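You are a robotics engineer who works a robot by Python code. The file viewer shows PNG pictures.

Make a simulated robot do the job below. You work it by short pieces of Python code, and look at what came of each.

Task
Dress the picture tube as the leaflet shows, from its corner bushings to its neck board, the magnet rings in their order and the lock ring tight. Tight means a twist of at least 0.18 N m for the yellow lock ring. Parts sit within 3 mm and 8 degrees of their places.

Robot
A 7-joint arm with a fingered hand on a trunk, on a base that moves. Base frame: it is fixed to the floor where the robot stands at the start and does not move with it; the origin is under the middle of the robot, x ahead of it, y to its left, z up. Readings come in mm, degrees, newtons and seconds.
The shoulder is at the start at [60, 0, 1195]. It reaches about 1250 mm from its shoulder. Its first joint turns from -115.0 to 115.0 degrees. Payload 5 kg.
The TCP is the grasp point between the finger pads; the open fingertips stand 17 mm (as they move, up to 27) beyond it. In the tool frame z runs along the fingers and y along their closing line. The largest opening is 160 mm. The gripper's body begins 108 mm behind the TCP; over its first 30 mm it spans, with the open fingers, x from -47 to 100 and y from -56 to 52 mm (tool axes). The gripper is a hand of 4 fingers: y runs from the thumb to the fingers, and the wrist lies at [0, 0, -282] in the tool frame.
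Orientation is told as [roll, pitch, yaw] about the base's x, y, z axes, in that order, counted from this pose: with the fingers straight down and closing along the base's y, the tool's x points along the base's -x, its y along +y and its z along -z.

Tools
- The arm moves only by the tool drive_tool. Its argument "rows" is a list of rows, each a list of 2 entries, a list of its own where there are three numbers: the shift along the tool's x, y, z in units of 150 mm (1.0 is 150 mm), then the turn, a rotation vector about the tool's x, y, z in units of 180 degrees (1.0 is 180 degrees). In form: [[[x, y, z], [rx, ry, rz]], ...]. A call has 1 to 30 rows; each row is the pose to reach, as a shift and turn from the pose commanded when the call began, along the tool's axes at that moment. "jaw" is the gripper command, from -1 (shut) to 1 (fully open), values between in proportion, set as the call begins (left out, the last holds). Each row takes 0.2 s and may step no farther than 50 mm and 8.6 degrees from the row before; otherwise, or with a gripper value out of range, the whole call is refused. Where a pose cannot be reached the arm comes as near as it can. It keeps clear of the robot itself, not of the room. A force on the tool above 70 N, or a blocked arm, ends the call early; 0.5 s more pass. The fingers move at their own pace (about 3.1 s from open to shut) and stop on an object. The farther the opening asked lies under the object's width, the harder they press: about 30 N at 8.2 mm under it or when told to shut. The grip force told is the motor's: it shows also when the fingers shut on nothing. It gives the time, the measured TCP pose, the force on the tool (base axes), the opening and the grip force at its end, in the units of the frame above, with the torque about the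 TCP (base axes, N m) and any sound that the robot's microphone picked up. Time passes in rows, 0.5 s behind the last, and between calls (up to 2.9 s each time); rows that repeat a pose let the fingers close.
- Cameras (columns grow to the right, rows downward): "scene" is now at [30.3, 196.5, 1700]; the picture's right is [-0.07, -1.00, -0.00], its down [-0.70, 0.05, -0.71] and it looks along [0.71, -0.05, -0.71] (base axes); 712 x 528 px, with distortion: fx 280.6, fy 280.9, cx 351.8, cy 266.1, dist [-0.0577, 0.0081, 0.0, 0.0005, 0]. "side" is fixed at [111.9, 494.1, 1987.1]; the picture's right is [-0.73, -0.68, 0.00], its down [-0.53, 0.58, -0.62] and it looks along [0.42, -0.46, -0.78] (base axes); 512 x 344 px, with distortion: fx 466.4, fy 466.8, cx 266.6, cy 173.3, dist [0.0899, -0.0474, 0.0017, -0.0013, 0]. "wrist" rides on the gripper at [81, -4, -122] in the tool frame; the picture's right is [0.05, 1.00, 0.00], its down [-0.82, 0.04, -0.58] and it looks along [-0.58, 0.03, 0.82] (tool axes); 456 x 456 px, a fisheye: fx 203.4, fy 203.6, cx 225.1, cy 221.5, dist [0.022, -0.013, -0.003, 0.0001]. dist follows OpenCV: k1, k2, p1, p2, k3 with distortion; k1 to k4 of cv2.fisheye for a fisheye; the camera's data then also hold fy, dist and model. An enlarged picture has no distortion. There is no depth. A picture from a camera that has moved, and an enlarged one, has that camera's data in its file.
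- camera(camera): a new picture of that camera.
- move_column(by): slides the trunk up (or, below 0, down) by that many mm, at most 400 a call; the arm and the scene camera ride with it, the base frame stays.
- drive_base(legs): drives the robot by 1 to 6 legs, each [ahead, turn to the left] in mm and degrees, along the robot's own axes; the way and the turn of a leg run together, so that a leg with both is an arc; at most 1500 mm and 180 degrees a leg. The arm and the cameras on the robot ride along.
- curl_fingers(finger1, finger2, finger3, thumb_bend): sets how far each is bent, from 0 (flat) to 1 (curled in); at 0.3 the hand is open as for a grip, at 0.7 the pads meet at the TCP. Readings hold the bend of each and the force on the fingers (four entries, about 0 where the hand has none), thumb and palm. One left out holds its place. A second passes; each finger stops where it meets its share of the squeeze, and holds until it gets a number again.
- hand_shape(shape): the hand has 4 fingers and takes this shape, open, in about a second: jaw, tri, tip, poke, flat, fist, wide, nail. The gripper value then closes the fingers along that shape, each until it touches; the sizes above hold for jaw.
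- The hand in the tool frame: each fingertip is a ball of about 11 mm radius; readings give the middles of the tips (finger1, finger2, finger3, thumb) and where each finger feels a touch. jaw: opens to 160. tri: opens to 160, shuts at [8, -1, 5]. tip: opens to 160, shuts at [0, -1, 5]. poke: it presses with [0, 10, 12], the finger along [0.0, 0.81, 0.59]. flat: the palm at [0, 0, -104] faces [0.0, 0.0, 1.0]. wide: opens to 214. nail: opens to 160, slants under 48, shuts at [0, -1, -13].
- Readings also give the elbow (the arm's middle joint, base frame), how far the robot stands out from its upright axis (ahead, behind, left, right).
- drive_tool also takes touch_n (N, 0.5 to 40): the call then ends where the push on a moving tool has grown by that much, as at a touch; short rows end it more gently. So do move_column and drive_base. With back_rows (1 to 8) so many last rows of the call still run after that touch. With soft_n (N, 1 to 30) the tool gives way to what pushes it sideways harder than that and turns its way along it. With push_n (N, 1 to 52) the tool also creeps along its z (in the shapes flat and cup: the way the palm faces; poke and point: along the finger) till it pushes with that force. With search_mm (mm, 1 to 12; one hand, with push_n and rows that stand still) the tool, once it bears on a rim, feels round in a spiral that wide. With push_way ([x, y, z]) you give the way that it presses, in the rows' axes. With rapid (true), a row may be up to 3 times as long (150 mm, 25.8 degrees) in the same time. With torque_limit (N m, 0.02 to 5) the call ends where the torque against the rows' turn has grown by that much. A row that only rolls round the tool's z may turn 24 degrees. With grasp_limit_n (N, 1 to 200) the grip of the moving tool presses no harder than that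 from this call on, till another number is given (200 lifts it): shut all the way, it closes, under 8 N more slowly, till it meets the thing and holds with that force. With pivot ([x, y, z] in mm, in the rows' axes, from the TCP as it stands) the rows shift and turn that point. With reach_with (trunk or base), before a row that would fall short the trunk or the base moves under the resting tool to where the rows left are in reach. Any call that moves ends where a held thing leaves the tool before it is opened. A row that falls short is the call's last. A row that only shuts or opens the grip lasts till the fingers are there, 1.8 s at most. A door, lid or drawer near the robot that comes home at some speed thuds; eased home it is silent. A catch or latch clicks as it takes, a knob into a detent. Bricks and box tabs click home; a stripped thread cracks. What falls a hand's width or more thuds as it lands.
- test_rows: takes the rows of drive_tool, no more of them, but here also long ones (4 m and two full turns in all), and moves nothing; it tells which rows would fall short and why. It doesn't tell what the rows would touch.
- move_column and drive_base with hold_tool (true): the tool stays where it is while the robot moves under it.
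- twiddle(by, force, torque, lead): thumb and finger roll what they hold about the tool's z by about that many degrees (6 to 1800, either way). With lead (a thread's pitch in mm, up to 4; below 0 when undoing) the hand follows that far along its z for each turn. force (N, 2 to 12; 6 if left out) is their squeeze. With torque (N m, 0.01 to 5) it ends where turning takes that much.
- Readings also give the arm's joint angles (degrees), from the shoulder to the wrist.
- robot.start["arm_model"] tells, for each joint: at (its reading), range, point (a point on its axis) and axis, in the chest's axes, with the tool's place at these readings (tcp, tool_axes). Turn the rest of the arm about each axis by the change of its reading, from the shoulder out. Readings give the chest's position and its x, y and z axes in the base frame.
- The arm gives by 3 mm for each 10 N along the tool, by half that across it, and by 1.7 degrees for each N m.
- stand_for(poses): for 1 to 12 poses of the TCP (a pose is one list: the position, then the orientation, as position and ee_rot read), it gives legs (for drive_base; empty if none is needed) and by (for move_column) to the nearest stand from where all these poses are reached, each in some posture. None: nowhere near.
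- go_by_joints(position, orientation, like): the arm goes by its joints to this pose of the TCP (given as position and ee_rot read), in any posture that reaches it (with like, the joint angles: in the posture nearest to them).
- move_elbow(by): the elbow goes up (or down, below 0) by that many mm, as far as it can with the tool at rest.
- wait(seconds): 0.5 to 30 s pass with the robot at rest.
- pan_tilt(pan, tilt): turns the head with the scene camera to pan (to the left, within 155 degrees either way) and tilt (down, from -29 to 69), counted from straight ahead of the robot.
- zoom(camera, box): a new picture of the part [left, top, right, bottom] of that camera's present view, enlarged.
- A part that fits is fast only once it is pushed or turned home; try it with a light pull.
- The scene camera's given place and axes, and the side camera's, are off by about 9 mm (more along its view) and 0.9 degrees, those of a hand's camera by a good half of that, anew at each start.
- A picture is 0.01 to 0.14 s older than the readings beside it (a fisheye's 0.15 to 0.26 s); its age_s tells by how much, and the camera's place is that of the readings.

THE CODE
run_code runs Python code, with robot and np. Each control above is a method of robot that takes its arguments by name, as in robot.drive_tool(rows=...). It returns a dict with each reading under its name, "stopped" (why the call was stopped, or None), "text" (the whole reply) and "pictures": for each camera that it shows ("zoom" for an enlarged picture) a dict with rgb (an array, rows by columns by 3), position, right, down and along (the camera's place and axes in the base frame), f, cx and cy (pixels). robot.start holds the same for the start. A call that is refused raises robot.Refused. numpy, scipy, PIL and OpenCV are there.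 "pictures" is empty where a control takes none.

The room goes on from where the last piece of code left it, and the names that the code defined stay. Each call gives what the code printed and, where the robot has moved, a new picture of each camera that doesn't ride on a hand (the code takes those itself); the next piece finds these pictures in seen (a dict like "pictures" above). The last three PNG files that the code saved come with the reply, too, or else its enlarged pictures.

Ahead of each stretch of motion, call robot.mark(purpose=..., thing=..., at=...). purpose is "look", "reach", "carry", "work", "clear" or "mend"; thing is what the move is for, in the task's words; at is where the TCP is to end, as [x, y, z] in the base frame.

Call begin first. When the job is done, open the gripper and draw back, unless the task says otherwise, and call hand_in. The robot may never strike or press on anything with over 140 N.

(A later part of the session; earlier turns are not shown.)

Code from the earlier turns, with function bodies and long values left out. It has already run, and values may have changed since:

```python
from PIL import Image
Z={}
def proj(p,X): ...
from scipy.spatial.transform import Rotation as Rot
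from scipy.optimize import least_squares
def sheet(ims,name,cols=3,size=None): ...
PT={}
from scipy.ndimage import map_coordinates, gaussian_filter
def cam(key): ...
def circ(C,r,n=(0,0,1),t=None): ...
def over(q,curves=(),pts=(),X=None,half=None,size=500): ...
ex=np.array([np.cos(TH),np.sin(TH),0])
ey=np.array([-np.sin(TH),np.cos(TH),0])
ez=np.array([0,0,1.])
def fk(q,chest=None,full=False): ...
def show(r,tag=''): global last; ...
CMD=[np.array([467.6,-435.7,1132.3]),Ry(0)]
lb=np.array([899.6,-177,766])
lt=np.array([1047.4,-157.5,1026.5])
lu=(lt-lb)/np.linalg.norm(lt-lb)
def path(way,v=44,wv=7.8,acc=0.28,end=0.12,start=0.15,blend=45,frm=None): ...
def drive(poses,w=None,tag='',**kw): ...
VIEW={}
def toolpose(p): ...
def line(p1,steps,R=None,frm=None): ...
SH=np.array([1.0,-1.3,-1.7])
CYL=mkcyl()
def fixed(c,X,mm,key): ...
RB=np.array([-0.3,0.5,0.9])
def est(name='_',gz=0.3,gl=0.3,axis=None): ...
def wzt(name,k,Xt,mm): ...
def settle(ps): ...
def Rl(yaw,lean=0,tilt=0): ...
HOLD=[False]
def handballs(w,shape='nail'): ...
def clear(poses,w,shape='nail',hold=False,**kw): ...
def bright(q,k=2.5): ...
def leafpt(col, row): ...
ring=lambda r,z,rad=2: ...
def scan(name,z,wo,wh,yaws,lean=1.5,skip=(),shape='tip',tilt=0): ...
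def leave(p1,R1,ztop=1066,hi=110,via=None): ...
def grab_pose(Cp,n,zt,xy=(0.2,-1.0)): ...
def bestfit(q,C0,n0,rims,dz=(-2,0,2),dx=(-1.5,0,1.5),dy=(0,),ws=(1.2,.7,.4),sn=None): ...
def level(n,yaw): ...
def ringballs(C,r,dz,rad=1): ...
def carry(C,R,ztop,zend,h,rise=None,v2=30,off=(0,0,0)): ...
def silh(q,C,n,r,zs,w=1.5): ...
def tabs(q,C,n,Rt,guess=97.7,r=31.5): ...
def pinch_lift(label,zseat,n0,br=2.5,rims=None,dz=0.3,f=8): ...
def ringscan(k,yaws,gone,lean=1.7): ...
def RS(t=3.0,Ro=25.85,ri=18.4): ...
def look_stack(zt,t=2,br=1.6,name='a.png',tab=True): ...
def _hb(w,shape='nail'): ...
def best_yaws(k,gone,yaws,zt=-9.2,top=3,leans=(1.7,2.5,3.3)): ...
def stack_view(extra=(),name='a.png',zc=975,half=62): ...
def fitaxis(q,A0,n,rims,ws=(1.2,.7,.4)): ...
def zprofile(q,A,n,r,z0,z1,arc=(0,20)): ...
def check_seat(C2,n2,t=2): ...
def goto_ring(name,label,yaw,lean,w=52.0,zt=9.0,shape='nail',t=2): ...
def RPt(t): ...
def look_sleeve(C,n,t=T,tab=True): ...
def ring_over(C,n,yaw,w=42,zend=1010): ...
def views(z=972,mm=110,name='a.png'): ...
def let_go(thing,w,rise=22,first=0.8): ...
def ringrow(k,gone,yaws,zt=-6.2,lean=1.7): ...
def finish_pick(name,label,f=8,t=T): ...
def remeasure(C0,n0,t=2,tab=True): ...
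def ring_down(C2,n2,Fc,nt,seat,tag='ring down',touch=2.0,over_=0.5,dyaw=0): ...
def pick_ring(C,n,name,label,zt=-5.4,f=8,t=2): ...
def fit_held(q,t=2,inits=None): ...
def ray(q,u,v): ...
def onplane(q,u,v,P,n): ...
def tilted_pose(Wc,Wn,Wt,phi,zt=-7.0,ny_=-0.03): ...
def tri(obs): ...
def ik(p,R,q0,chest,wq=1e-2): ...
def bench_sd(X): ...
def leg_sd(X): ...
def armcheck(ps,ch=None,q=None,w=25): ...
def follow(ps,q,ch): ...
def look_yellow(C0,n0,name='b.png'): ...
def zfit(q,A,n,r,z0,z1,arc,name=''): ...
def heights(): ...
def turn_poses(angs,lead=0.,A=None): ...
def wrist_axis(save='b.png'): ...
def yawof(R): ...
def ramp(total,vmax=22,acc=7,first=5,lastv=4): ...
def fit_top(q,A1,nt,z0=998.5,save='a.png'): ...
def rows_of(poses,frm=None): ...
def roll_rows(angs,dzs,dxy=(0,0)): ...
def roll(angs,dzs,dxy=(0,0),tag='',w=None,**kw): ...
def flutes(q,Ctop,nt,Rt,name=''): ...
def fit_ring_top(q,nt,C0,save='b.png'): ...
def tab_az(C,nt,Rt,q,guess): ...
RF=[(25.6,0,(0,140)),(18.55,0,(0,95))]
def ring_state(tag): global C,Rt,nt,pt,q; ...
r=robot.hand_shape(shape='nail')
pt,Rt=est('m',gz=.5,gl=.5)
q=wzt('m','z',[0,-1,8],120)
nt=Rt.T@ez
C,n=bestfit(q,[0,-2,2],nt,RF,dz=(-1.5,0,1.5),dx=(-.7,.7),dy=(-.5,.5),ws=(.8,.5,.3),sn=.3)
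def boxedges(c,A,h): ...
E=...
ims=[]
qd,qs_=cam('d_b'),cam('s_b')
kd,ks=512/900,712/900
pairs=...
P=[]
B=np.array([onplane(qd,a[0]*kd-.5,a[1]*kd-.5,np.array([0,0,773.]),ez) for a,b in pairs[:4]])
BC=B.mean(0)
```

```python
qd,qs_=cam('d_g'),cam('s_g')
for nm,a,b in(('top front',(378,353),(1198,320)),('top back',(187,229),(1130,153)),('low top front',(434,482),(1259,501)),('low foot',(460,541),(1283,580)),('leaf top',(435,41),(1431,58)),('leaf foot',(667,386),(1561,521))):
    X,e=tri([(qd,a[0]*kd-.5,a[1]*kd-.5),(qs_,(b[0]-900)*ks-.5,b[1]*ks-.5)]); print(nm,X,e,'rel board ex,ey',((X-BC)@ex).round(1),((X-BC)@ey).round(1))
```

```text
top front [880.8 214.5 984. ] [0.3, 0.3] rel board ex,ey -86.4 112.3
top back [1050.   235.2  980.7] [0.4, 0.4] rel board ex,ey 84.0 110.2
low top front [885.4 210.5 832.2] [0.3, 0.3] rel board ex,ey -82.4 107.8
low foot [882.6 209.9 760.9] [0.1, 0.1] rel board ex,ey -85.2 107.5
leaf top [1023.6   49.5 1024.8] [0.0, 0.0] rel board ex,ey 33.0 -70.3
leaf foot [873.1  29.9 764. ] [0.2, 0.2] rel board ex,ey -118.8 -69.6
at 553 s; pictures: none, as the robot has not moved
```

```python
def gap_sd(X):
    Y=X-BC; U=np.stack([Y@ex,Y@ey,X[...,2]],-1)
    def box(c,h): q=np.abs(U-c)-h; return np.linalg.norm(np.maximum(q,0),axis=-1)+np.minimum(q.max(-1),0)
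    up=box(np.array([-1.5,111+100,907]),np.array([86,100,77])); low=box(np.array([0,107+100,795]),np.array([86,100,37]))
    a=np.array([-118.8,764.]); b=np.array([33.,1025.]); L=np.linalg.norm(b-a); t=(b-a)/L; V=np.stack([U[...,0],U[...,2]],-1)-(a+b)/2
    q=np.stack([np.abs(V@t)-L/2-1,np.abs(V@[t[1],-t[0]]-1)-2.5,U[...,1]+69.5],-1); leaf=np.linalg.norm(np.maximum(q,0),axis=-1)+np.minimum(q.max(-1),0)
    wall=(np.array([1090,136,0])+SH-X)@ex
    return np.stack([up,low,leaf,wall],-1)
HOLD[0]=False; Ba=handballs(20,'nail'); HOLD[0]=True; Bh=handballs(8,'nail'); HOLD[0]=False
HBo=np.concatenate(list(Ba.values())); HBh=np.concatenate(list(Bh.values())); names=sum([[k]*len(v) for k,v in Ba.items()],[])
HBa=np.concatenate([HBo,Bh['idle']])
def gpose(z,dy,dx,yaw,tilt): return np.array([*BC[:2],z])+ey*dy+ex*dx,Rl(yaw,0,tilt)
def gclear(p,R,HB=HBa): return (gap_sd(p+HB[:,:3]@R.T).min(-1)-HB[:,3]).min()
from scipy.optimize import minimize
for yaw in (85,97.7,110,120,130):
  for tilt in (-10,-5,0,5):
    R=Rl(yaw,0,tilt); Xr=HBa[:,:3]@R.T; zs=np.arange(775,940,8.); dys=np.arange(0,80,2.); out={}
    for dx in (10,-10,-40,-70):
        P=BC*[1,1,0]+ex*dx+dys[None,:,None]*ey+zs[:,None,None]*ez
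        c=(gap_sd(P[:,:,None,:]+Xr).min(-1)-HBa[:,3]).min(-1); best=c.max(1); i=best.argmin(); out[dx]=(round(best[i],1),int(zs[i]),int(dys[c[i].argmax()]))
    print(yaw,tilt,'grasp %.1f'%gclear(*gpose(771,0,0,yaw,tilt)),out)
```

```text
85 -10 grasp -16.2 {10: (np.float64(-3.3), 831, 48), -10: (np.float64(-2.5), 807, 52), -40: (np.float64(8.0), 775, 62), -70: (np.float64(16.7), 775, 56)}
85 -5 grasp -2.3 {10: (np.float64(-0.1), 831, 42), -10: (np.float64(1.8), 799, 46), -40: (np.float64(9.2), 775, 52), -70: (np.float64(17.2), 775, 44)}
85 0 grasp -4.4 {10: (np.float64(4.7), 831, 36), -10: (np.float64(6.7), 799, 40), -40: (np.float64(8.2), 775, 40), -70: (np.float64(17.8), 775, 30)}
85 5 grasp -5.7 {10: (np.float64(6.8), 823, 26), -10: (np.float64(6.0), 807, 28), -40: (np.float64(6.0), 775, 28), -70: (np.float64(18.3), 775, 14)}
97.7 -10 grasp -19.7 {10: (np.float64(6.5), 839, 58), -10: (np.float64(9.4), 807, 62), -40: (np.float64(9.8), 775, 64), -70: (np.float64(11.3), 775, 62)}
97.7 -5 grasp -0.8 {10: (np.float64(8.8), 831, 50), -10: (np.float64(8.3), 807, 52), -40: (np.float64(8.3), 791, 52), -70: (np.float64(10.2), 775, 50)}
97.7 0 grasp 12.6 {10: (np.float64(7.5), 831, 38), -10: (np.float64(7.5), 799, 38), -40: (np.float64(7.5), 783, 38), -70: (np.float64(9.0), 775, 38)}
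97.7 5 grasp 8.9 {10: (np.float64(6.2), 839, 26), -10: (np.float64(6.1), 815, 26), -40: (np.float64(6.1), 799, 26), -70: (np.float64(8.4), 775, 24)}
110 -10 grasp -20.9 {10: (np.float64(12.5), 871, 62), -10: (np.float64(10.7), 863, 62), -40: (np.float64(10.7), 807, 62), -70: (np.float64(11.4), 775, 62)}
110 -5 grasp -0.9 {10: (np.float64(11.5), 871, 52), -10: (np.float64(10.3), 831, 50), -40: (np.float64(9.1), 799, 50), -70: (np.float64(10.9), 775, 50)}
110 0 grasp 3.4 {10: (np.float64(11.3), 839, 36), -10: (np.float64(8.3), 831, 38), -40: (np.float64(8.3), 783, 38), -70: (np.float64(10.1), 775, 38)}
110 5 grasp 5.2 {10: (np.float64(9.0), 847, 28), -10: (np.float64(7.6), 831, 28), -40: (np.float64(6.7), 791, 26), -70: (np.float64(8.9), 775, 24)}
120 -10 grasp -21.4 {10: (np.float64(16.9), 903, 62), -10: (np.float64(11.7), 871, 56), -40: (np.float64(9.5), 839, 56), -70: (np.float64(9.5), 791, 56)}
120 -5 grasp -10.5 {10: (np.float64(14.3), 871, 42), -10: (np.float64(9.7), 871, 48), -40: (np.float64(9.4), 823, 46), -70: (np.float64(9.4), 775, 46)}
120 0 grasp -12.2 {10: (np.float64(11.9), 879, 38), -10: (np.float64(10.0), 863, 38), -40: (np.float64(10.0), 807, 38), -70: (np.float64(10.0), 775, 38)}
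120 5 grasp -13.9 {10: (np.float64(9.5), 775, 26), -10: (np.float64(10.0), 775, 24), -40: (np.float64(9.5), 791, 26), -70: (np.float64(9.5), 775, 26)}
130 -10 grasp -19.2 {10: (np.float64(12.7), 823, 48), -10: (np.float64(12.7), 791, 48), -40: (np.float64(11.0), 855, 50), -70: (np.float64(11.0), 807, 50)}
130 -5 grasp -0.2 {10: (np.float64(8.3), 807, 44), -10: (np.float64(8.3), 775, 44), -40: (np.float64(10.6), 855, 40), -70: (np.float64(10.6), 799, 40)}
130 0 grasp 0.4 {10: (np.float64(4.4), 815, 38), -10: (np.float64(4.4), 783, 38), -40: (np.float64(8.5), 775, 34), -70: (np.float64(11.8), 775, 32)}
130 5 grasp -1.5 {10: (np.float64(-0.5), 815, 32), -10: (np.float64(-0.5), 775, 32), -40: (np.float64(2.9), 775, 28), -70: (np.float64(9.9), 775, 22)}
at 553 s; pictures: none, as the robot has not moved
```

```python
ims=[]
cube=boxedges(np.array([75,-4,-126.5]),np.eye(3),[25,20,18.5]); palm=boxedges(np.array([0,-1,-136]),np.eye(3),[48,56,31]); bump=boxedges(np.array([-50,0,-160]),np.eye(3),[14,14,24])
for c,k in(('side','d_c'),('scene','s_c')):
    fixed(c,pt+Rt@[15,0,-150],230,k); ims.append(over(bright(cam(k),1.4),[pt+E@Rt.T for E in(cube,palm,bump)],size=900))
sheet(ims,'a.png')
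```

```text
at 553 s; pictures: a.png
```

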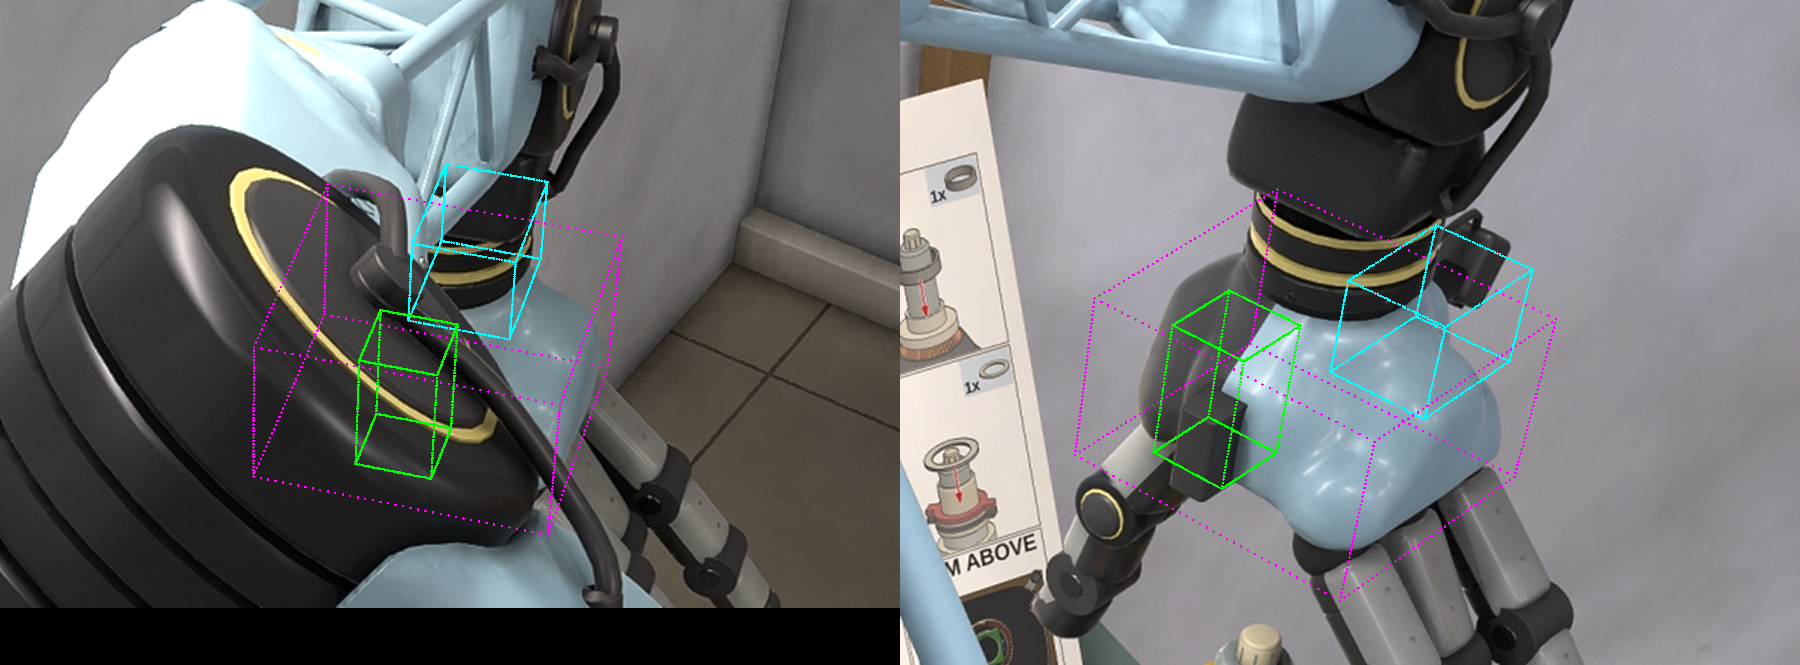

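```python
extra_=np.array([(x,y,z,10) for x in(85,94) for y in(-10,2) for z in(-125,-142)]+[(-50,0,-128,13),(-50,0,-140,13)],float)
HBa=np.concatenate([HBo,Bh['idle'],extra_]); YB=104.
def gp(dx,dy,z,yaw=YB): return np.array([*BC[:2],z])+ey*dy+ex*dx,Rl(yaw)
for dx,z in((0,771),(0,778),(0,785),(-10,785),(-25,795),(-45,815),(-70,840),(-100,870),(-130,910)):
    cs=[(round(gclear(*gp(dx,dy,z),HBa),1),dy) for dy in range(0,62,2)]; print(dx,z,'dy0',cs[0][0],'best',max(cs), [c for c,d in cs[17:23]])
p0=CMD[0].copy(); pF,RF_=gp(-105,40,875)
way=[([*p0[:2],1062],CMD[1],25),(np.array([720,-190,1066.]),None,70),(np.array([810,105,985.]),RF_,80),(pF,RF_)]
fine=path(way,v=6,wv=2); print(clear(fine[8:],24,'nail',n=4),clear(fine[:9],160,'nail',n=3))
ps=settle(path(way,start=0.2,end=0.1)); print(len(ps))
q1,qs=follow(ps+path([gp(0,40,780),gp(0,0,771)],frm=ps[-1]),np.array(last['joint angles'],float),np.array(last['chest position'])); print(qs[::3].round())
for qq in qs[-8::2]:
    Pj=fk(qq[:7],np.array(last['chest position']),True)[2]; arm=np.linspace(Pj[3],Pj[5],15); print(Pj[3].round(),gap_sd(arm).min(0).round())
print(robot.test_rows(rows=rows_of(ps+[gp(0,40,780),gp(0,0,771)]))['text'][:200])
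```

```text
0 771 dy0 16.3 best (np.float64(21.4), 24) [np.float64(13.3), np.float64(11.3), np.float64(9.3), np.float64(7.3), np.float64(5.3), np.float64(3.3)]
0 778 dy0 15.9 best (np.float64(18.2), 28) [np.float64(13.3), np.float64(11.3), np.float64(9.3), np.float64(7.3), np.float64(5.3), np.float64(3.3)]
0 785 dy0 12.7 best (np.float64(15.3), 32) [np.float64(13.3), np.float64(11.3), np.float64(9.3), np.float64(7.3), np.float64(5.3), np.float64(3.3)]
-10 785 dy0 4.1 best (np.float64(9.7), 36) [np.float64(8.6), np.float64(9.7), np.float64(9.3), np.float64(7.3), np.float64(5.3), np.float64(3.3)]
-25 795 dy0 -12.5 best (np.float64(5.8), 40) [np.float64(-0.2), np.float64(1.8), np.float64(3.8), np.float64(5.8), np.float64(5.3), np.float64(3.3)]
-45 815 dy0 -10.9 best (np.float64(7.3), 40) [np.float64(2.5), np.float64(4.3), np.float64(6.2), np.float64(7.3), np.float64(5.3), np.float64(3.3)]
-70 840 dy0 23.3 best (np.float64(23.7), 24) [np.float64(14.0), np.float64(12.0), np.float64(10.1), np.float64(8.1), np.float64(6.2), np.float64(4.3)]
-100 870 dy0 51.2 best (np.float64(51.2), 0) [np.float64(22.6), np.float64(21.1), np.float64(19.6), np.float64(18.1), np.float64(16.1), np.float64(14.1)]
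-130 910 dy0 69.0 best (np.float64(69.0), 0) [np.float64(42.5), np.float64(41.3), np.float64(40.0), np.float64(38.9), np.float64(37.7), np.float64(36.7)]
[(14.2, 'palm', 'monitor', 98), (18.6, 'pinch', 'spigot', 0), (26.1, 'fingers', 'spigot', 0), (28.7, 'pinch', 'neck', 0)] [(53.6, 'pinch', 'seat_yellow', 0), (53.8, 'pinch', 'seat_rings', 0), (59.6, 'pinch', 'seat_sleevef', 0)]
20
[[-14.  56. -63.  96.  53.  65.  91.   0.]
 [-20.  53. -67.  95.  50.  69.  97.   0.]
 [-31.  54. -67.  96.  52.  68. 109.   0.]
 [-38.  57. -66.  94.  56.  68. 122.   0.]
 [-43.  63. -63.  87.  59.  68. 135.   0.]
 [-40.  72. -59.  75.  62.  67. 142.   0.]
 [-39.  73. -58.  73.  63.  67. 143.   0.]
 [-37.  76. -58.  68.  63.  67. 144.   0.]
 [-27.  87. -57.  43.  63.  71. 155.   0.]
 [-22.  90. -57.  36.  63.  72. 156.   0.]]
[ 464.  273. 1316.] [184. 328. 214. 212.]
[ 486.  252. 1279.] [157. 299. 178. 180.]
[ 522.  194. 1206.] [117. 251. 124. 125.]
[ 537.  153. 1179.] [127. 244.  85. 111.]
every row is in reach
fingertips at the last pose, as now bent (base frame): [[870.0, 55.0, 786.0], [897.0, 92.0, 766.0], [856.0, 113.0, 786.0], [1068.0, 134.0, 767.0]]
at 553 s; pictures: scene, side
```

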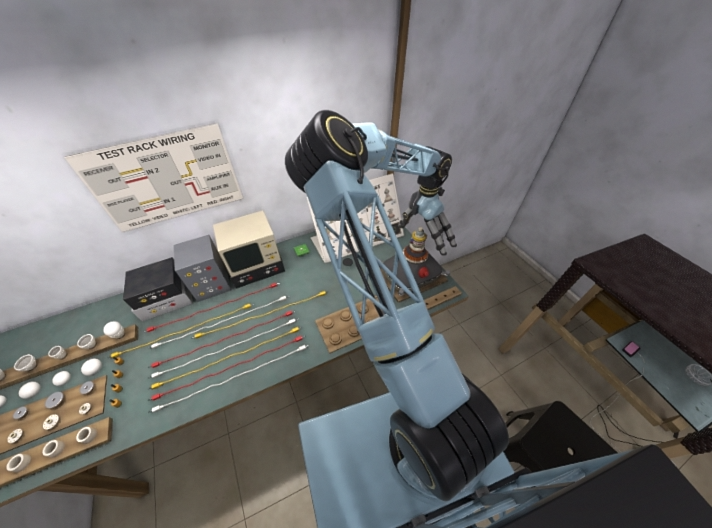

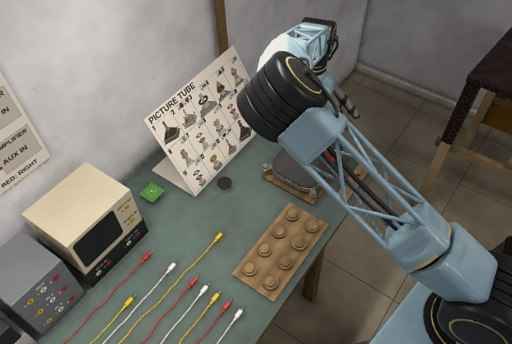

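```python
robot.mark(purpose='reach',thing='green neck board',at=[*BC[:2].round().tolist(),772])
r=drive(ps,w=22,tag='to gap',grasp_limit_n=30); print(r['elbow'])
pt,Rt=est('m',gz=.4,gl=.4); nt=Rt.T@ez
q=wzt('m','z',Rt.T@(BC-pt),130); q2=wzt('m','y',Rt.T@(np.array([915,45,850.])-pt),200)
Bt=(B-pt)@Rt; E=[boxedges((lb+lt)/2+SH,[lu,ey,np.cross(lu,ey)],[152,210,2])]
ims=[over(bright(q,1.5),[np.concatenate([np.linspace(Bt[i],Bt[(i+1)%4],25) for i in range(4)])],size=600),bright(VIEW['m']['raw'],1.3)]
for c,k in(('side','d_c'),('scene','s_c')):
    fixed(c,pt+Rt@[15,0,-110],300,k); ims.append(over(bright(cam(k),1.4),[pt+E_@Rt.T for E_ in(cube,palm,bump)],size=900))
sheet(ims[:2],'b.png',size=700); sheet(ims[2:],'a.png')
```

```text
to gap t 557.9 pos [873.7, 140.0, 876.8] rot [0.0, -0.1, 103.7] F [-0.1, 0.1, -1.0] T [0.01, 0.0, 0.01] w 21.7 gf 0.1 ff [0.0, 0.0, 0.1, 0.0, 0.0, 0.1] stop None
    joints allow a turn about the tool's z of: [30.0, -360.0]
   read-cmd [ 1.6 -0.3  1.8] [ 0.1   0.02 -0.3 ] tips [-0.4, 21.0, -11.2] [-0.2, -23.9, -13.3] q [-38.5, 73.1, -57.9, 72.4, 62.2, 66.7, 143.0] chest [0.2, -0.6, 1201.0]
[460.9, 271.8, 1325.4]
   meas [873.97 140.01 875.86] meas-cmd [ 1.91 -0.31  0.86] [ 0.12  0.04 -0.27] -> cmd [872.83 140.2  875.34]
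at 558 s; pictures: scene, side, b.png, a.png
```

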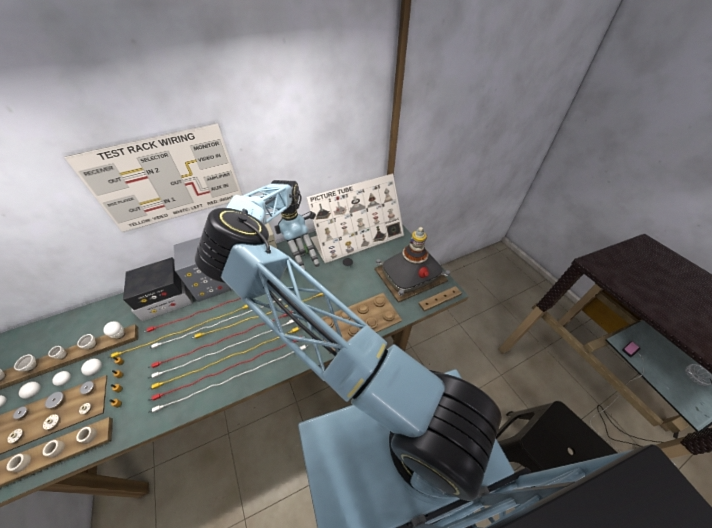

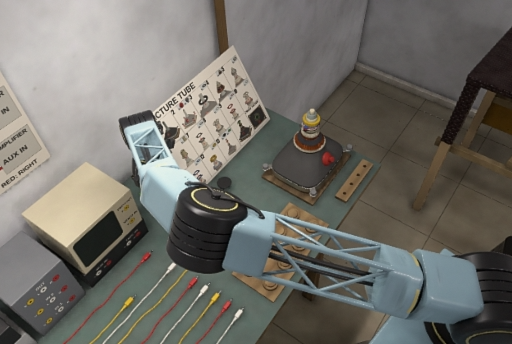

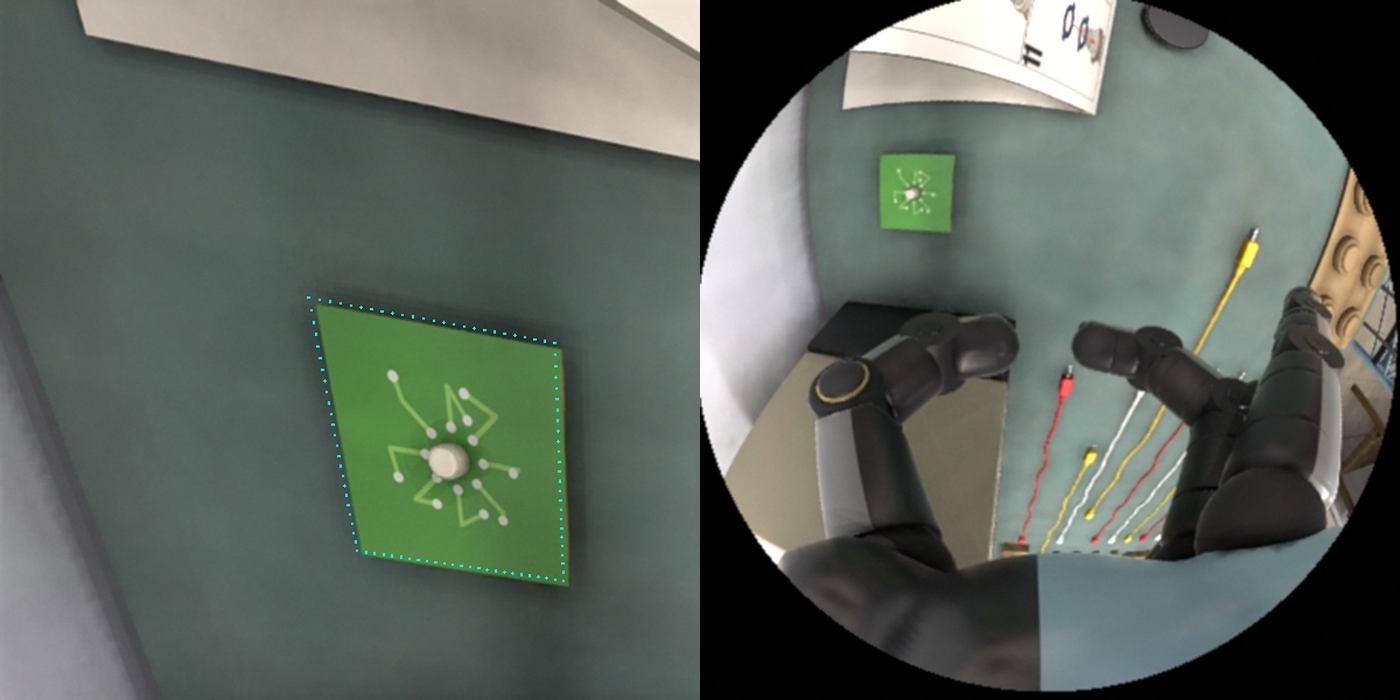

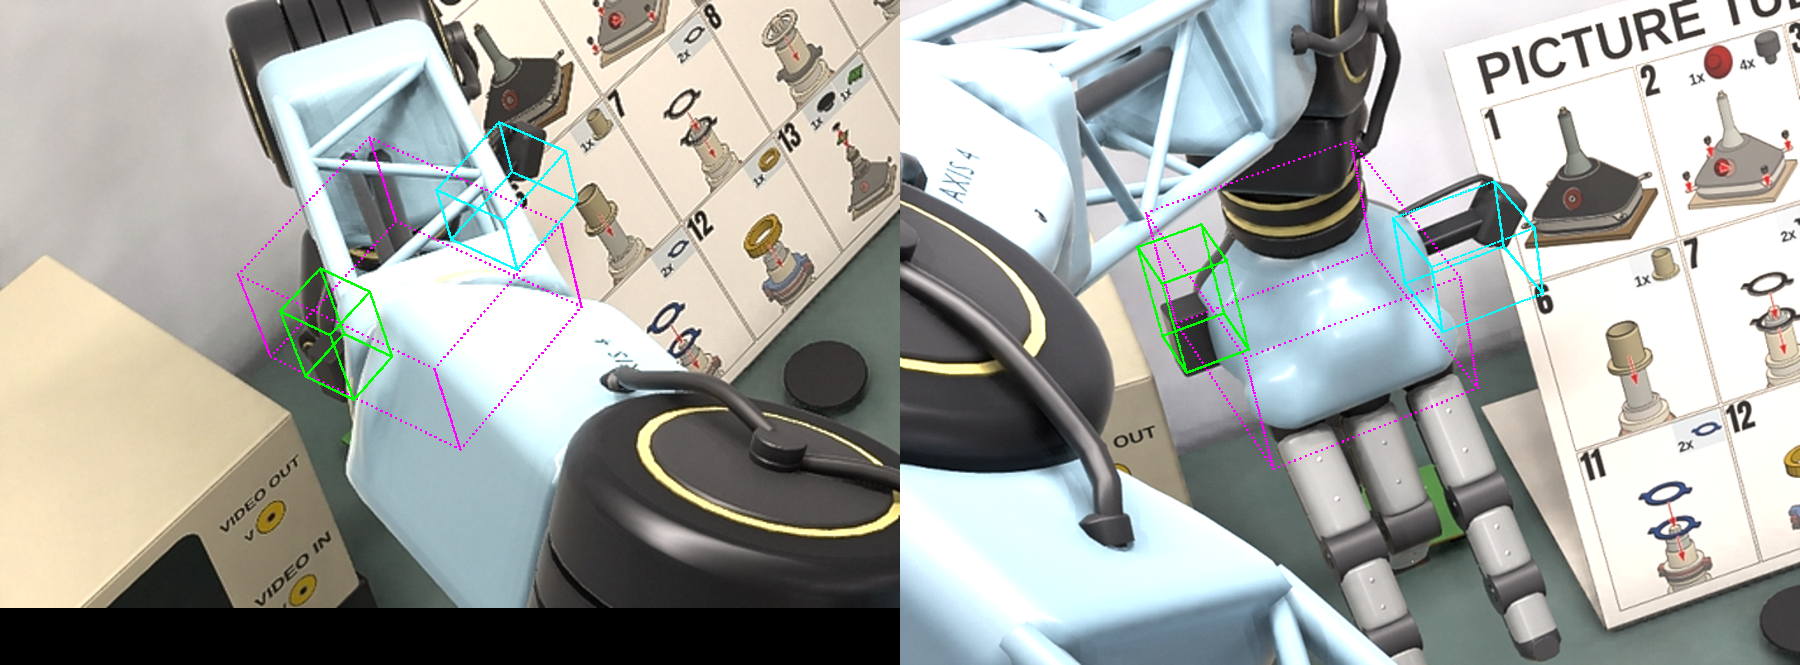

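```python
qw=cam('wm_z'); k=456/700
for u,v in((88,37),(699,159)):
    X=onplane(qw,u*k,v*k,np.array([0,0,762.]),ez); print('leaflet base',X.round(1),'ey from hand',((X-toolpose(VIEW['m']['raw'])[0])@ey).round(1))
Bw=np.array([onplane(qw,u*k-.5,v*k-.5,np.array([0,0,773.5]),ez) for u,v in((318,306),(562,349),(568,586),(360,554))]); print(Bw.round(1),Bw.mean(0).round(1),((Bw.mean(0)-toolpose(VIEW['m']['raw'])[0])@ey).round(1))
print(toolpose(VIEW['m']['raw'])[0].round(1),CMD[0].round(1))
q3=wzt('m','x',Rt.T@(np.array([930,215,800.])-pt),220)
Em=boxedges(BC*[1,1,0]+ex*-1.5+ey*211+ez*907,[ex,ey,ez],[86,100,77]); El=boxedges(BC*[1,1,0]+ey*207+ez*795,[ex,ey,ez],[86,100,37])
def front(q,E): return E[(E-q['position'])@q['along']>20]
sheet([over(bright(cam('wm_y'),1.2),[front(cam('wm_y'),E[0])],size=800),over(bright(cam('wm_x'),2),[front(cam('wm_x'),Em),front(cam('wm_x'),El)],size=800)],'a.png')
```

```text
leaflet base [1061.6   56.8  762. ] ey from hand -108.1
leaflet base [930.7  38.8 762. ] ey from hand -108.4
[[1012.3   91.2  773.5]
 [ 955.2   83.5  773.5]
 [ 948.3  140.9  773.5]
 [1006.1  148.4  773.5]] [980.5 116.  773.5] -38.6
[873.9 140.5 875.8] [872.8 140.2 875.3]
at 558 s; pictures: a.png
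```

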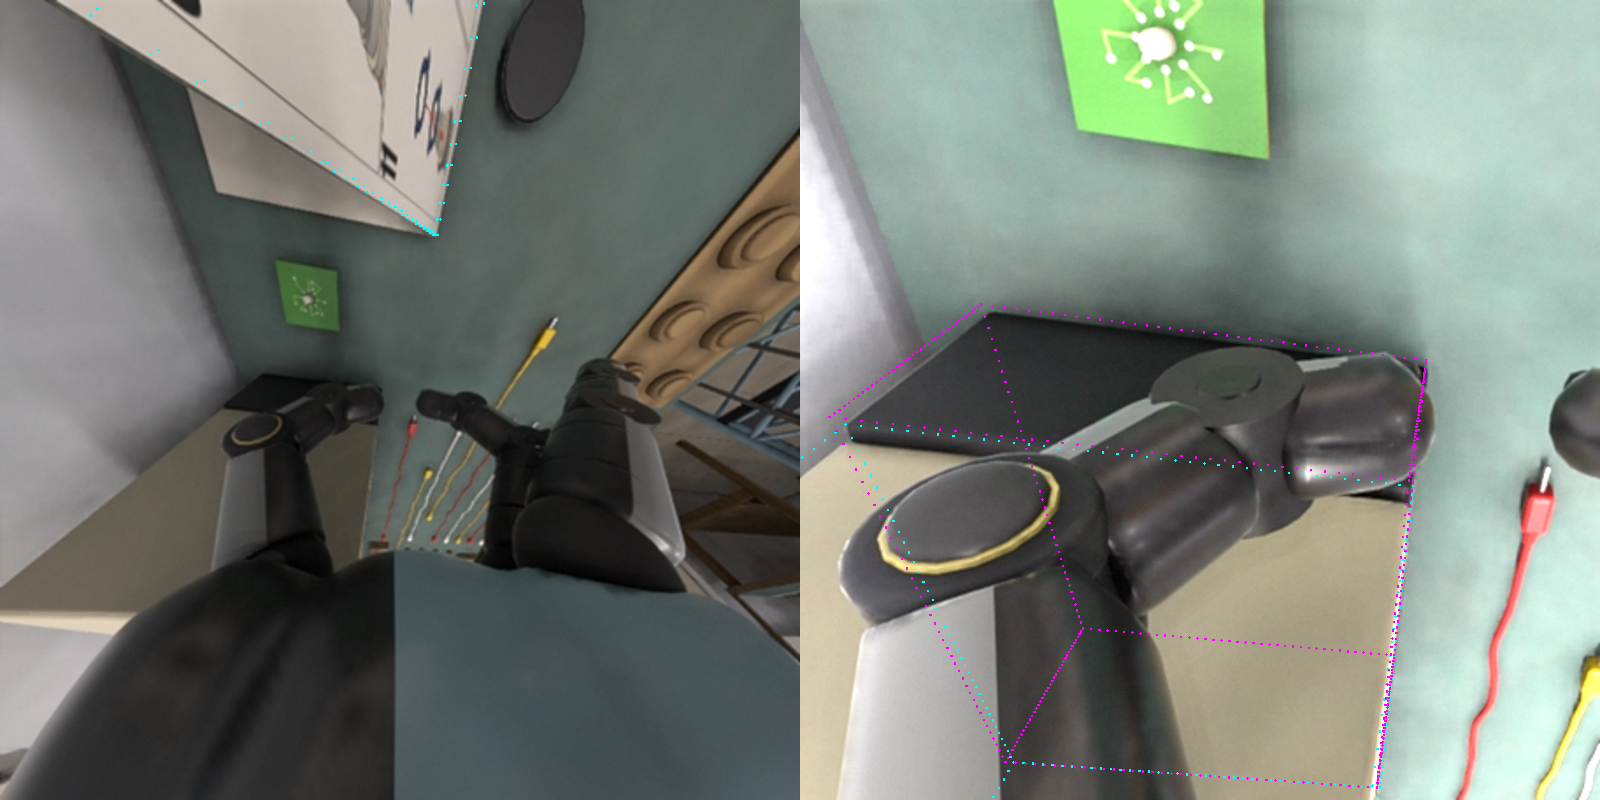

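```python
BCw=np.array([980.5,116.0,773.5]); dyh=(CMD[0]-BC)@ey; print(dyh)
Rb=Rl(YB); pP=np.array([*BCw[:2],778.5])-Rb@np.array([0,-1.2,0])
way=[(gp(-75,dyh+1.7,850)[0],Rb,20),(gp(-3,dyh+1.7,783.5)[0],Rb,7),(pP,Rb)]
ps=settle(path(way,v=11,acc=.35,start=.3,end=.15)); print(len(ps),[round(gclear(p,R,HBa),1) for p,R in ps])
t=robot.test_rows(rows=rows_of(ps))['text']; assert t.startswith('every row'),t
r=drive(ps,tag='through gap',touch_n=4)
assert not r['stopped']
pt,Rt=est('m',gz=.4,gl=.4); nt=Rt.T@ez; q=wzt('m','z',[0,-1,2],90)
Pg=Rt.T@(np.array([*BCw[:2],781.3])-pt); Bt=(Bw-pt)@Rt
over(bright(q,1.5),[np.concatenate([np.linspace(Bt[i],Bt[(i+1)%4],25) for i in range(4)]),circ(Pg,3.6,nt)],size=900).save('b.png')
```

```text
39.77324546663312
21 [np.float64(18.4), np.float64(15.7), np.float64(9.4), np.float64(7.2), np.float64(7.0), np.float64(6.8), np.float64(5.8), np.float64(5.8), np.float64(5.8), np.float64(5.8), np.float64(5.8), np.float64(5.8), np.float64(5.8), np.float64(9.3), np.float64(14.0), np.float64(13.9), np.float64(13.8), np.float64(14.1), np.float64(14.3), np.float64(14.3), np.float64(14.3)]
through gap t 565.7 pos [980.2, 114.0, 779.8] rot [0.0, 0.0, 103.9] F [-0.2, 0.0, -0.5] T [-0.02, 0.02, 0.03] w 21.7 gf 0.2 ff [0.1, 0.0, 0.0, 0.1, 0.0, 0.0] stop None
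    joints allow a turn about the tool's z of: [10.0, -340.0]
   read-cmd [ 0.9 -1.7  1.3] [ 0.   0.  -0.1] tips [-0.4, 21.0, -11.2] [-0.2, -23.9, -13.3] q [-22.3, 88.3, -56.8, 37.8, 61.8, 71.9, 155.7] chest [-0.0, -0.7, 1194.4]
   meas [980.47 114.3  778.9 ] meas-cmd [ 1.14 -1.41  0.4 ] [ 0.07  0.02 -0.15] -> cmd [979.79 115.15 778.66]
at 566 s; pictures: scene, side, b.png
```

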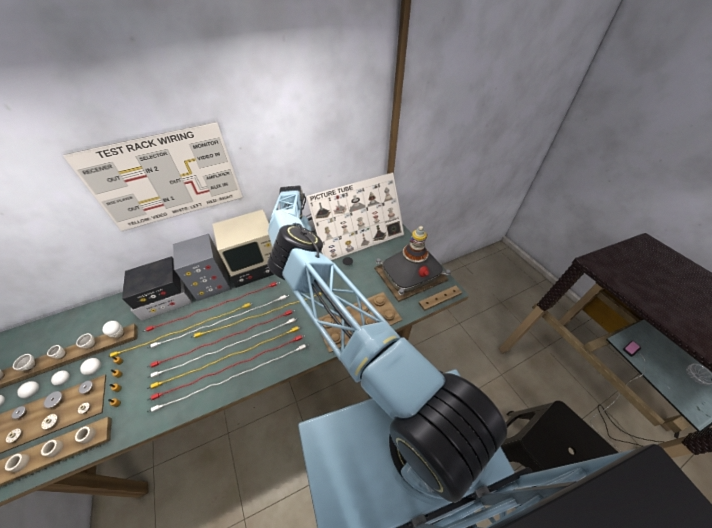

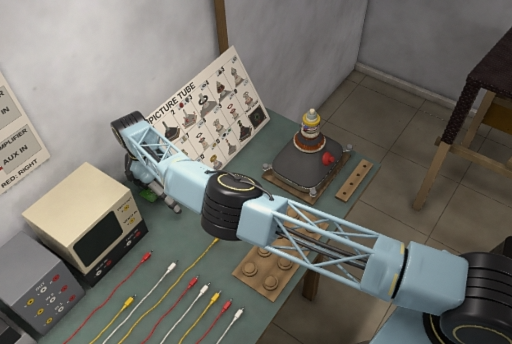

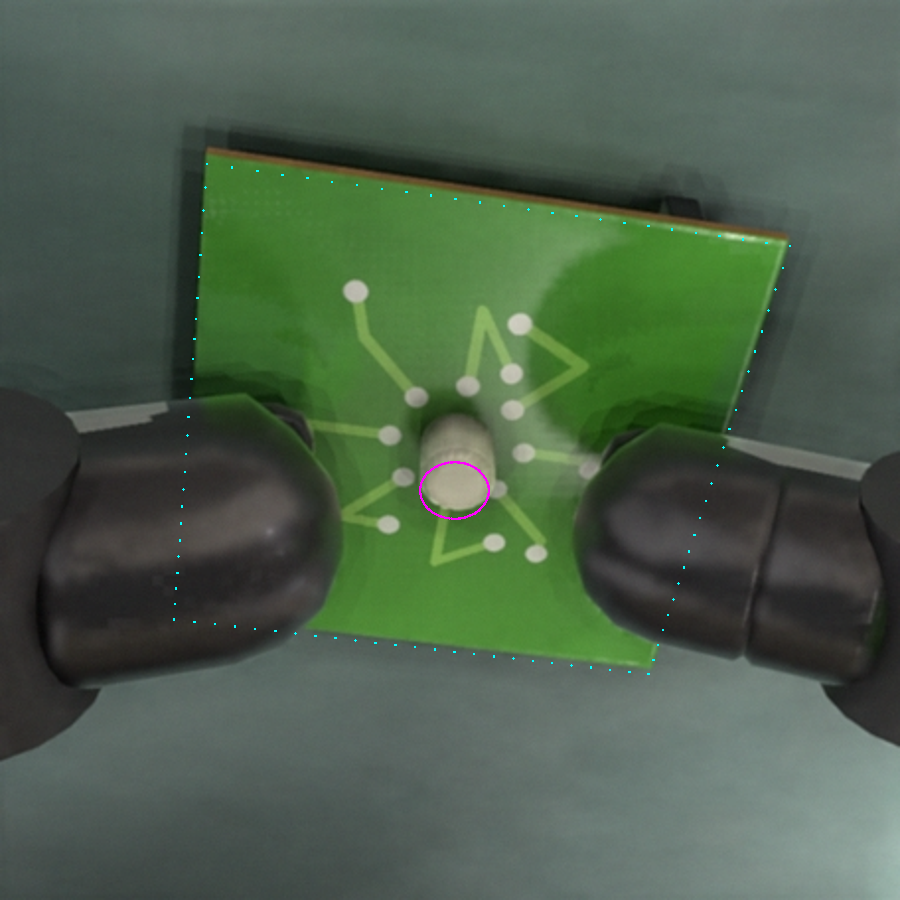

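```python
HS=28.9
def sq_edges(q,c,Rm,w=1.2,skip=None):
    img=gaussian_filter(q['rgb'].astype(float),(.7,.7,0)); gch=(img[...,1]-.5*(img[...,0]+img[...,2]))/(img.sum(-1)/3+25); out=[]; s=np.arange(-w,w+.01,.05)
    for ax in(0,1):
        for sg in(-1,1):
            for t in np.linspace(-HS+2,HS-2,25):
                l=np.zeros((len(s),3)); l[:,ax]=sg*(HS+s); l[:,1-ax]=t; G=proj(q,c+l@Rm.T)
                if G.min()<2 or G.max()>q['rgb'].shape[0]-3: continue
                v=map_coordinates(gch,[G[:,1],G[:,0]],order=1)
                if v[0]<.25 or v[-1]>v[0]*.55: continue
                j=np.argmax(v<(v[0]+v[-1])/2); out.append((ax,sg,*G[j-1]))
    return np.array(out).reshape(-1,4)
def blob(q,G,rad=5):
    img=q['rgb'].astype(float); u,v=G
    for _ in range(3):
        x0,y0=int(round(u))-rad,int(round(v))-rad; Wn=img[y0:y0+2*rad+1,x0:x0+2*rad+1]
        if Wn.shape[:2]!=(2*rad+1,)*2: return None
        b=Wn[...,2]; hi,lo=b.max(),np.percentile(b,15)
        if hi<lo*1.8+10 or Wn[...,1].min()<15: return None
        m=np.clip(b-(hi+lo)/2,0,None); yy,xx=np.mgrid[:2*rad+1,:2*rad+1]; m=m*(np.hypot(xx+x0-u,yy+y0-v)<rad+.5)
        if m.sum()==0: return None
        u,v=x0+(m*xx).sum()/m.sum(),y0+(m*yy).sum()/m.sum()
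    return np.array([u,v])
def fit_board(q,c,Rm,pads=None,ws=(2,1.2,.8),stiff=0.02):
    c=np.array(c,float); Rm=Rm.copy(); n0=Rm[:,2].copy()
    for w in ws:
        Ee=sq_edges(q,c,Rm,w); D=np.array([ray(q,u,v) for u,v in Ee[:,2:]]).reshape(-1,3); ob=[]
        if pads is not None:
            rad=max(4,int(1.9*q['f']/((c-q['position'])@q['along'])))
            for P_ in pads:
                G=proj(q,c+Rm@P_); b=blob(q,G,rad)
                if b is not None and np.linalg.norm(b-G)<rad*w: ob.append((P_,ray(q,*b)))
        def f(x):
            R2=Rm@Rot.from_rotvec(x[3:]/30).as_matrix(); c2=c+x[:3]; n=R2[:,2]; o=q['position']
            L=(o+D*(((c2-o)@n)/(D@n))[:,None]-c2)@R2; res=[L[np.arange(len(L)),Ee[:,0].astype(int)]*Ee[:,1]-HS]
            for P_,d in ob: res.append(2*((o+d*((c2-o)@n)/(d@n)-c2)@R2-P_)[:2])
            return np.concatenate(res+[x*.003,(n-n0)*30*stiff])
        s=least_squares(f,np.zeros(6),loss='soft_l1',f_scale=.1); s=least_squares(f,s.x,loss='cauchy',f_scale=.15)
        c=c+s.x[:3]; Rm=Rm@Rot.from_rotvec(s.x[3:]/30).as_matrix()
    print('board',c.round(2),'n',Rm[:,2].round(3),'edges',len(Ee),'pads',len(ob),'res %.3f'%np.median(np.abs(s.fun))); return c,Rm
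def board_over(q,c,Rm,more=(),size=900):
    K=np.array([[1,1,0],[1,-1,0],[-1,-1,0],[-1,1,0]])*HS@Rm.T+c
    return over(bright(q,1.5),[np.concatenate([np.linspace(K[i],K[(i+1)%4],30) for i in range(4)]),circ(c+Rm[:,2]*7.6,3.4,Rm[:,2]),c+PADS@Rm.T]+list(more),size=size)
Rm0=Rt.T@np.stack([ex,ey,ez],1); cB,RmB=fit_board(q,Rt.T@(BCw-pt),Rm0,stiff=5)
k=456/900; PADS=[]
for u,v in[(356,291),(416,397),(468,386),(512,374),(519,324),(512,409),(523,453),(390,435),(403,477),(388,524),(494,542),(536,553)]:
    b=blob(q,np.array([u*k-.5,v*k-.5]),8); PADS.append((onplane(q,*b,cB,RmB[:,2])-cB)@RmB)
PADS=np.array(PADS); PADS[:,2]=0; print(PADS[:,:2].round(1).tolist(),np.hypot(*PADS[:,:2].T).round(1))
print('world',(pt+Rt@cB).round(1),'az',np.degrees(np.arctan2(*(Rt@RmB[:,0])[1::-1])).round(1))
for z in(7,7.5,8,8.5): print(z,((onplane(q,457*k-.5,485*k-.5,cB+RmB[:,2]*z,RmB[:,2])-cB)@RmB).round(2))
board_over(q,cB,RmB).save('b.png')
```

```text
board [-0.5  -0.45  5.55] n [-0.009  0.    -1.   ] edges 69 pads 0 res 0.024
Traceback (most recent call last):
  File "code256", line 47, in <module>
    b=blob(q,np.array([u*k-.5,v*k-.5]),8); PADS.append((onplane(q,*b,cB,RmB[:,2])-cB)@RmB)
                                                        ~~~~~~~^^^^^^^^^^^^^^^^^^
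TypeError: Value after * must be an iterable, not NoneType
at 566 s; pictures: none, as the robot has not moved
```

```python
k=456/900; PADS=[]
for u,v in[(356,291),(416,397),(468,386),(512,374),(519,324),(512,409),(523,453),(390,435),(403,477),(388,524),(494,542),(536,553)]:
    b=blob(q,np.array([u*k-.5,v*k-.5]),8)
    if b is None: print('skip',u,v); b=np.array([u*k-.5,v*k-.5])
    PADS.append((onplane(q,*b,cB,RmB[:,2])-cB)@RmB)
PADS=np.array(PADS); PADS[:,2]=0; print(PADS[:,:2].round(1).tolist(),np.hypot(*PADS[:,:2].T).round(1))
print('world',(pt+Rt@cB).round(1),'az',np.degrees(np.arctan2(*(Rt@RmB[:,0])[1::-1])).round(1))
for z in(7,7.5,8,8.5): print(z,((onplane(q,457*k-.5,485*k-.5,cB+RmB[:,2]*z,RmB[:,2])-cB)@RmB).round(2))
board_over(q,cB,RmB).save('b.png')
```

```text
skip 512 409
[[13.0, -16.7], [5.4, -5.4], [-0.1, -7.6], [-4.4, -9.7], [-4.1, -15.6], [-5.2, -5.4], [-7.7, -0.1], [7.4, -0.0], [5.3, 5.3], [6.0, 12.0], [-6.4, 12.7], [-11.5, 13.5]] [21.1  7.6  7.6 10.6 16.2  7.5  7.7  7.4  7.4 13.4 14.2 17.7]
world [980.4 115.3 773.2] az 7.2
7 [-0.12  0.55  7.  ]
7.5 [-0.06  0.21  7.5 ]
8 [-0.01 -0.13  8.  ]
8.5 [ 0.05 -0.47  8.5 ]
at 566 s; pictures: b.png
```

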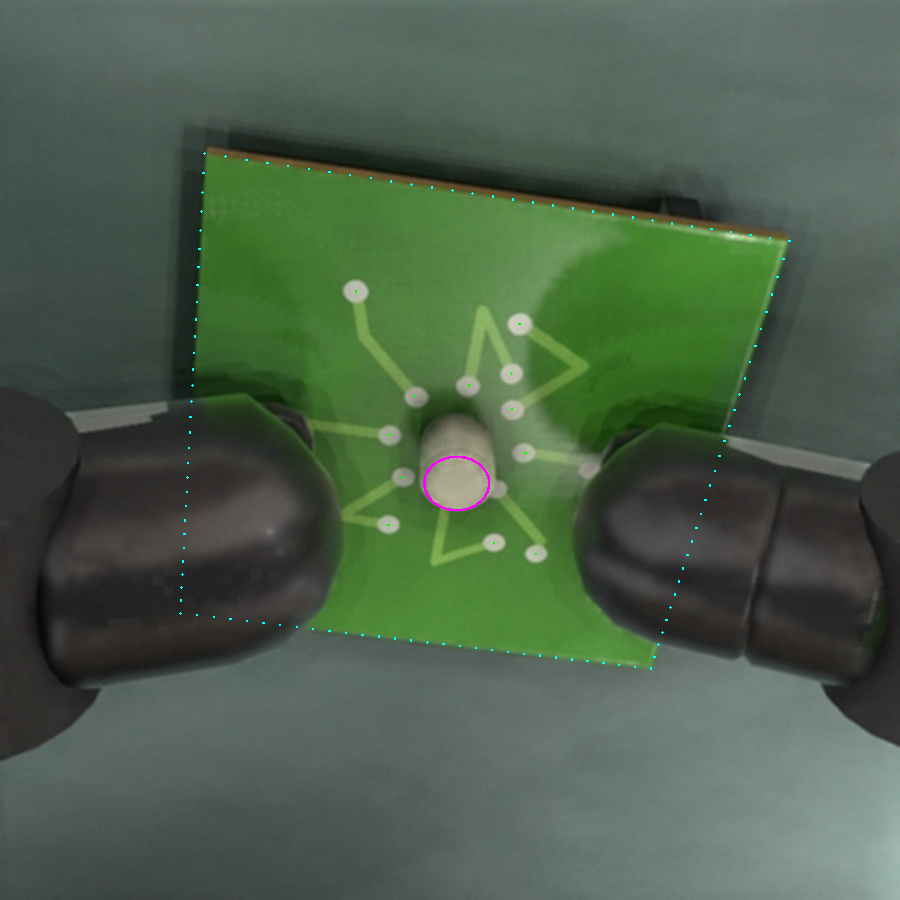

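```python
d=CMD[1]@np.array([cB[0]-0.0,cB[1]+2.0,0]); p=CMD[0]+d
r=drive([(p-[0,0,3],CMD[1]),(p-[0,0,5.6],CMD[1])]+[(p-[0,0,6.8],CMD[1])]*3,tag='stand',push_n=2)
assert not r['stopped']
CMD[0][2]=r['position'][2]-RB[2]
r=drive([(CMD[0].copy(),CMD[1])]*5,tag='shut',jaw=-1,grasp_limit_n=6,push_n=2)
CMD[0][2]=r['position'][2]-RB[2]
print(r['fingertips'])
if r['grip_force']>3:
    robot.mark(purpose='carry',thing='green neck board',at=[687,-307,1027])
    r=drive(settle(line(CMD[0]+[0,0,8.5],[2.5,4,2])),tag='lift')
pt,Rt=est('m',gz=1); nt=Rt.T@ez; q=wzt('m','z',[0,-1,0],90)
c2,Rm2=fit_board(q,[0,-2,-1.2],RmB,PADS); print('world',(pt+Rt@c2).round(1)); board_over(q,c2,Rm2).save('b.png')
```

```text
stand t 566.9 pos [978.4, 114.3, 773.1] rot [-0.1, 0.0, 103.9] F [-0.3, -0.8, 2.2] T [0.0, 0.02, 0.02] w 22.0 gf 0.1 ff [0.0, 1.1, 0.1, 0.0, 1.1, 0.0] stop None
    mean force: [-0.42, -0.49, 3.58]
    touch: [-, [1.3, 19.0, -1.0], -, [-0.3, -23.7, -1.3]]
    joints allow a turn about the tool's z of: [10.0, -340.0]
   read-cmd [ 0.2 -1.   1.2] [ 0.01 -0.1  -0.07] tips [-0.6, 22.2, -11.7] [-0.2, -23.9, -13.3] q [-22.4, 88.6, -56.4, 38.1, 61.8, 71.3, 155.6] chest [-0.4, -0.7, 1194.5]
shut t 568.4 pos [978.0, 113.2, 770.9] rot [0.0, -0.1, 103.8] F [-1.0, -0.3, 0.7] T [-0.01, -0.04, -0.01] w 4.4 gf 5.3 ff [0.0, 2.9, 0.0, 0.0, 2.6, 0.0] stop None
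    mean force: [0.09, -0.06, 2.0]
    touch: [-, [-1.7, 2.8, -8.8], -, [-1.0, -8.0, -8.4]]
    joints allow a turn about the tool's z of: [10.0, -340.0]
   read-cmd [-0.2 -2.1 -1.3] [ 0.08  0.02 -0.17] tips [0.3, 10.1, -12.9] [0.4, -15.9, -15.0] q [-22.3, 88.6, -56.4, 38.1, 61.7, 71.2, 155.6] chest [-0.3, -0.6, 1194.4]
[[29.1, 119.3, -9.5], [0.3, 10.1, -12.9], [-29.6, 122.4, -12.8], [0.4, -15.9, -15.0]]
lift t 569.9 pos [977.8, 114.0, 779.8] rot [0.0, -0.1, 103.8] F [0.1, 0.2, 0.2] T [0.01, 0.02, 0.01] w 0.5 gf 4.5 ff [0.1, 3.1, 0.1, 0.0, 3.2, 0.0] stop None
    touch: [-, [-2.4, 2.1, -2.7], -, [-1.9, -5.9, -3.0]]
    joints allow a turn about the tool's z of: [10.0, -340.0]
   read-cmd [-0.4 -1.3  1.3] [ 0.08  0.02 -0.17] tips [-0.2, 9.9, -11.4] [-0.1, -14.6, -14.2] q [-22.5, 88.0, -56.4, 38.5, 61.5, 71.5, 155.5] chest [-0.1, -0.6, 1194.4]
   meas [978.66 114.   778.61] meas-cmd [ 0.49 -1.26  0.11] [ 0.11  0.05 -0.16] -> cmd [978.32 114.88 778.61]
board [-1.7  -2.21  0.85] n [-0.015  0.006 -1.   ] edges 62 pads 5 res 0.040
world [980.2 116.6 777.8]
at 570 s; pictures: scene, side, b.png
```

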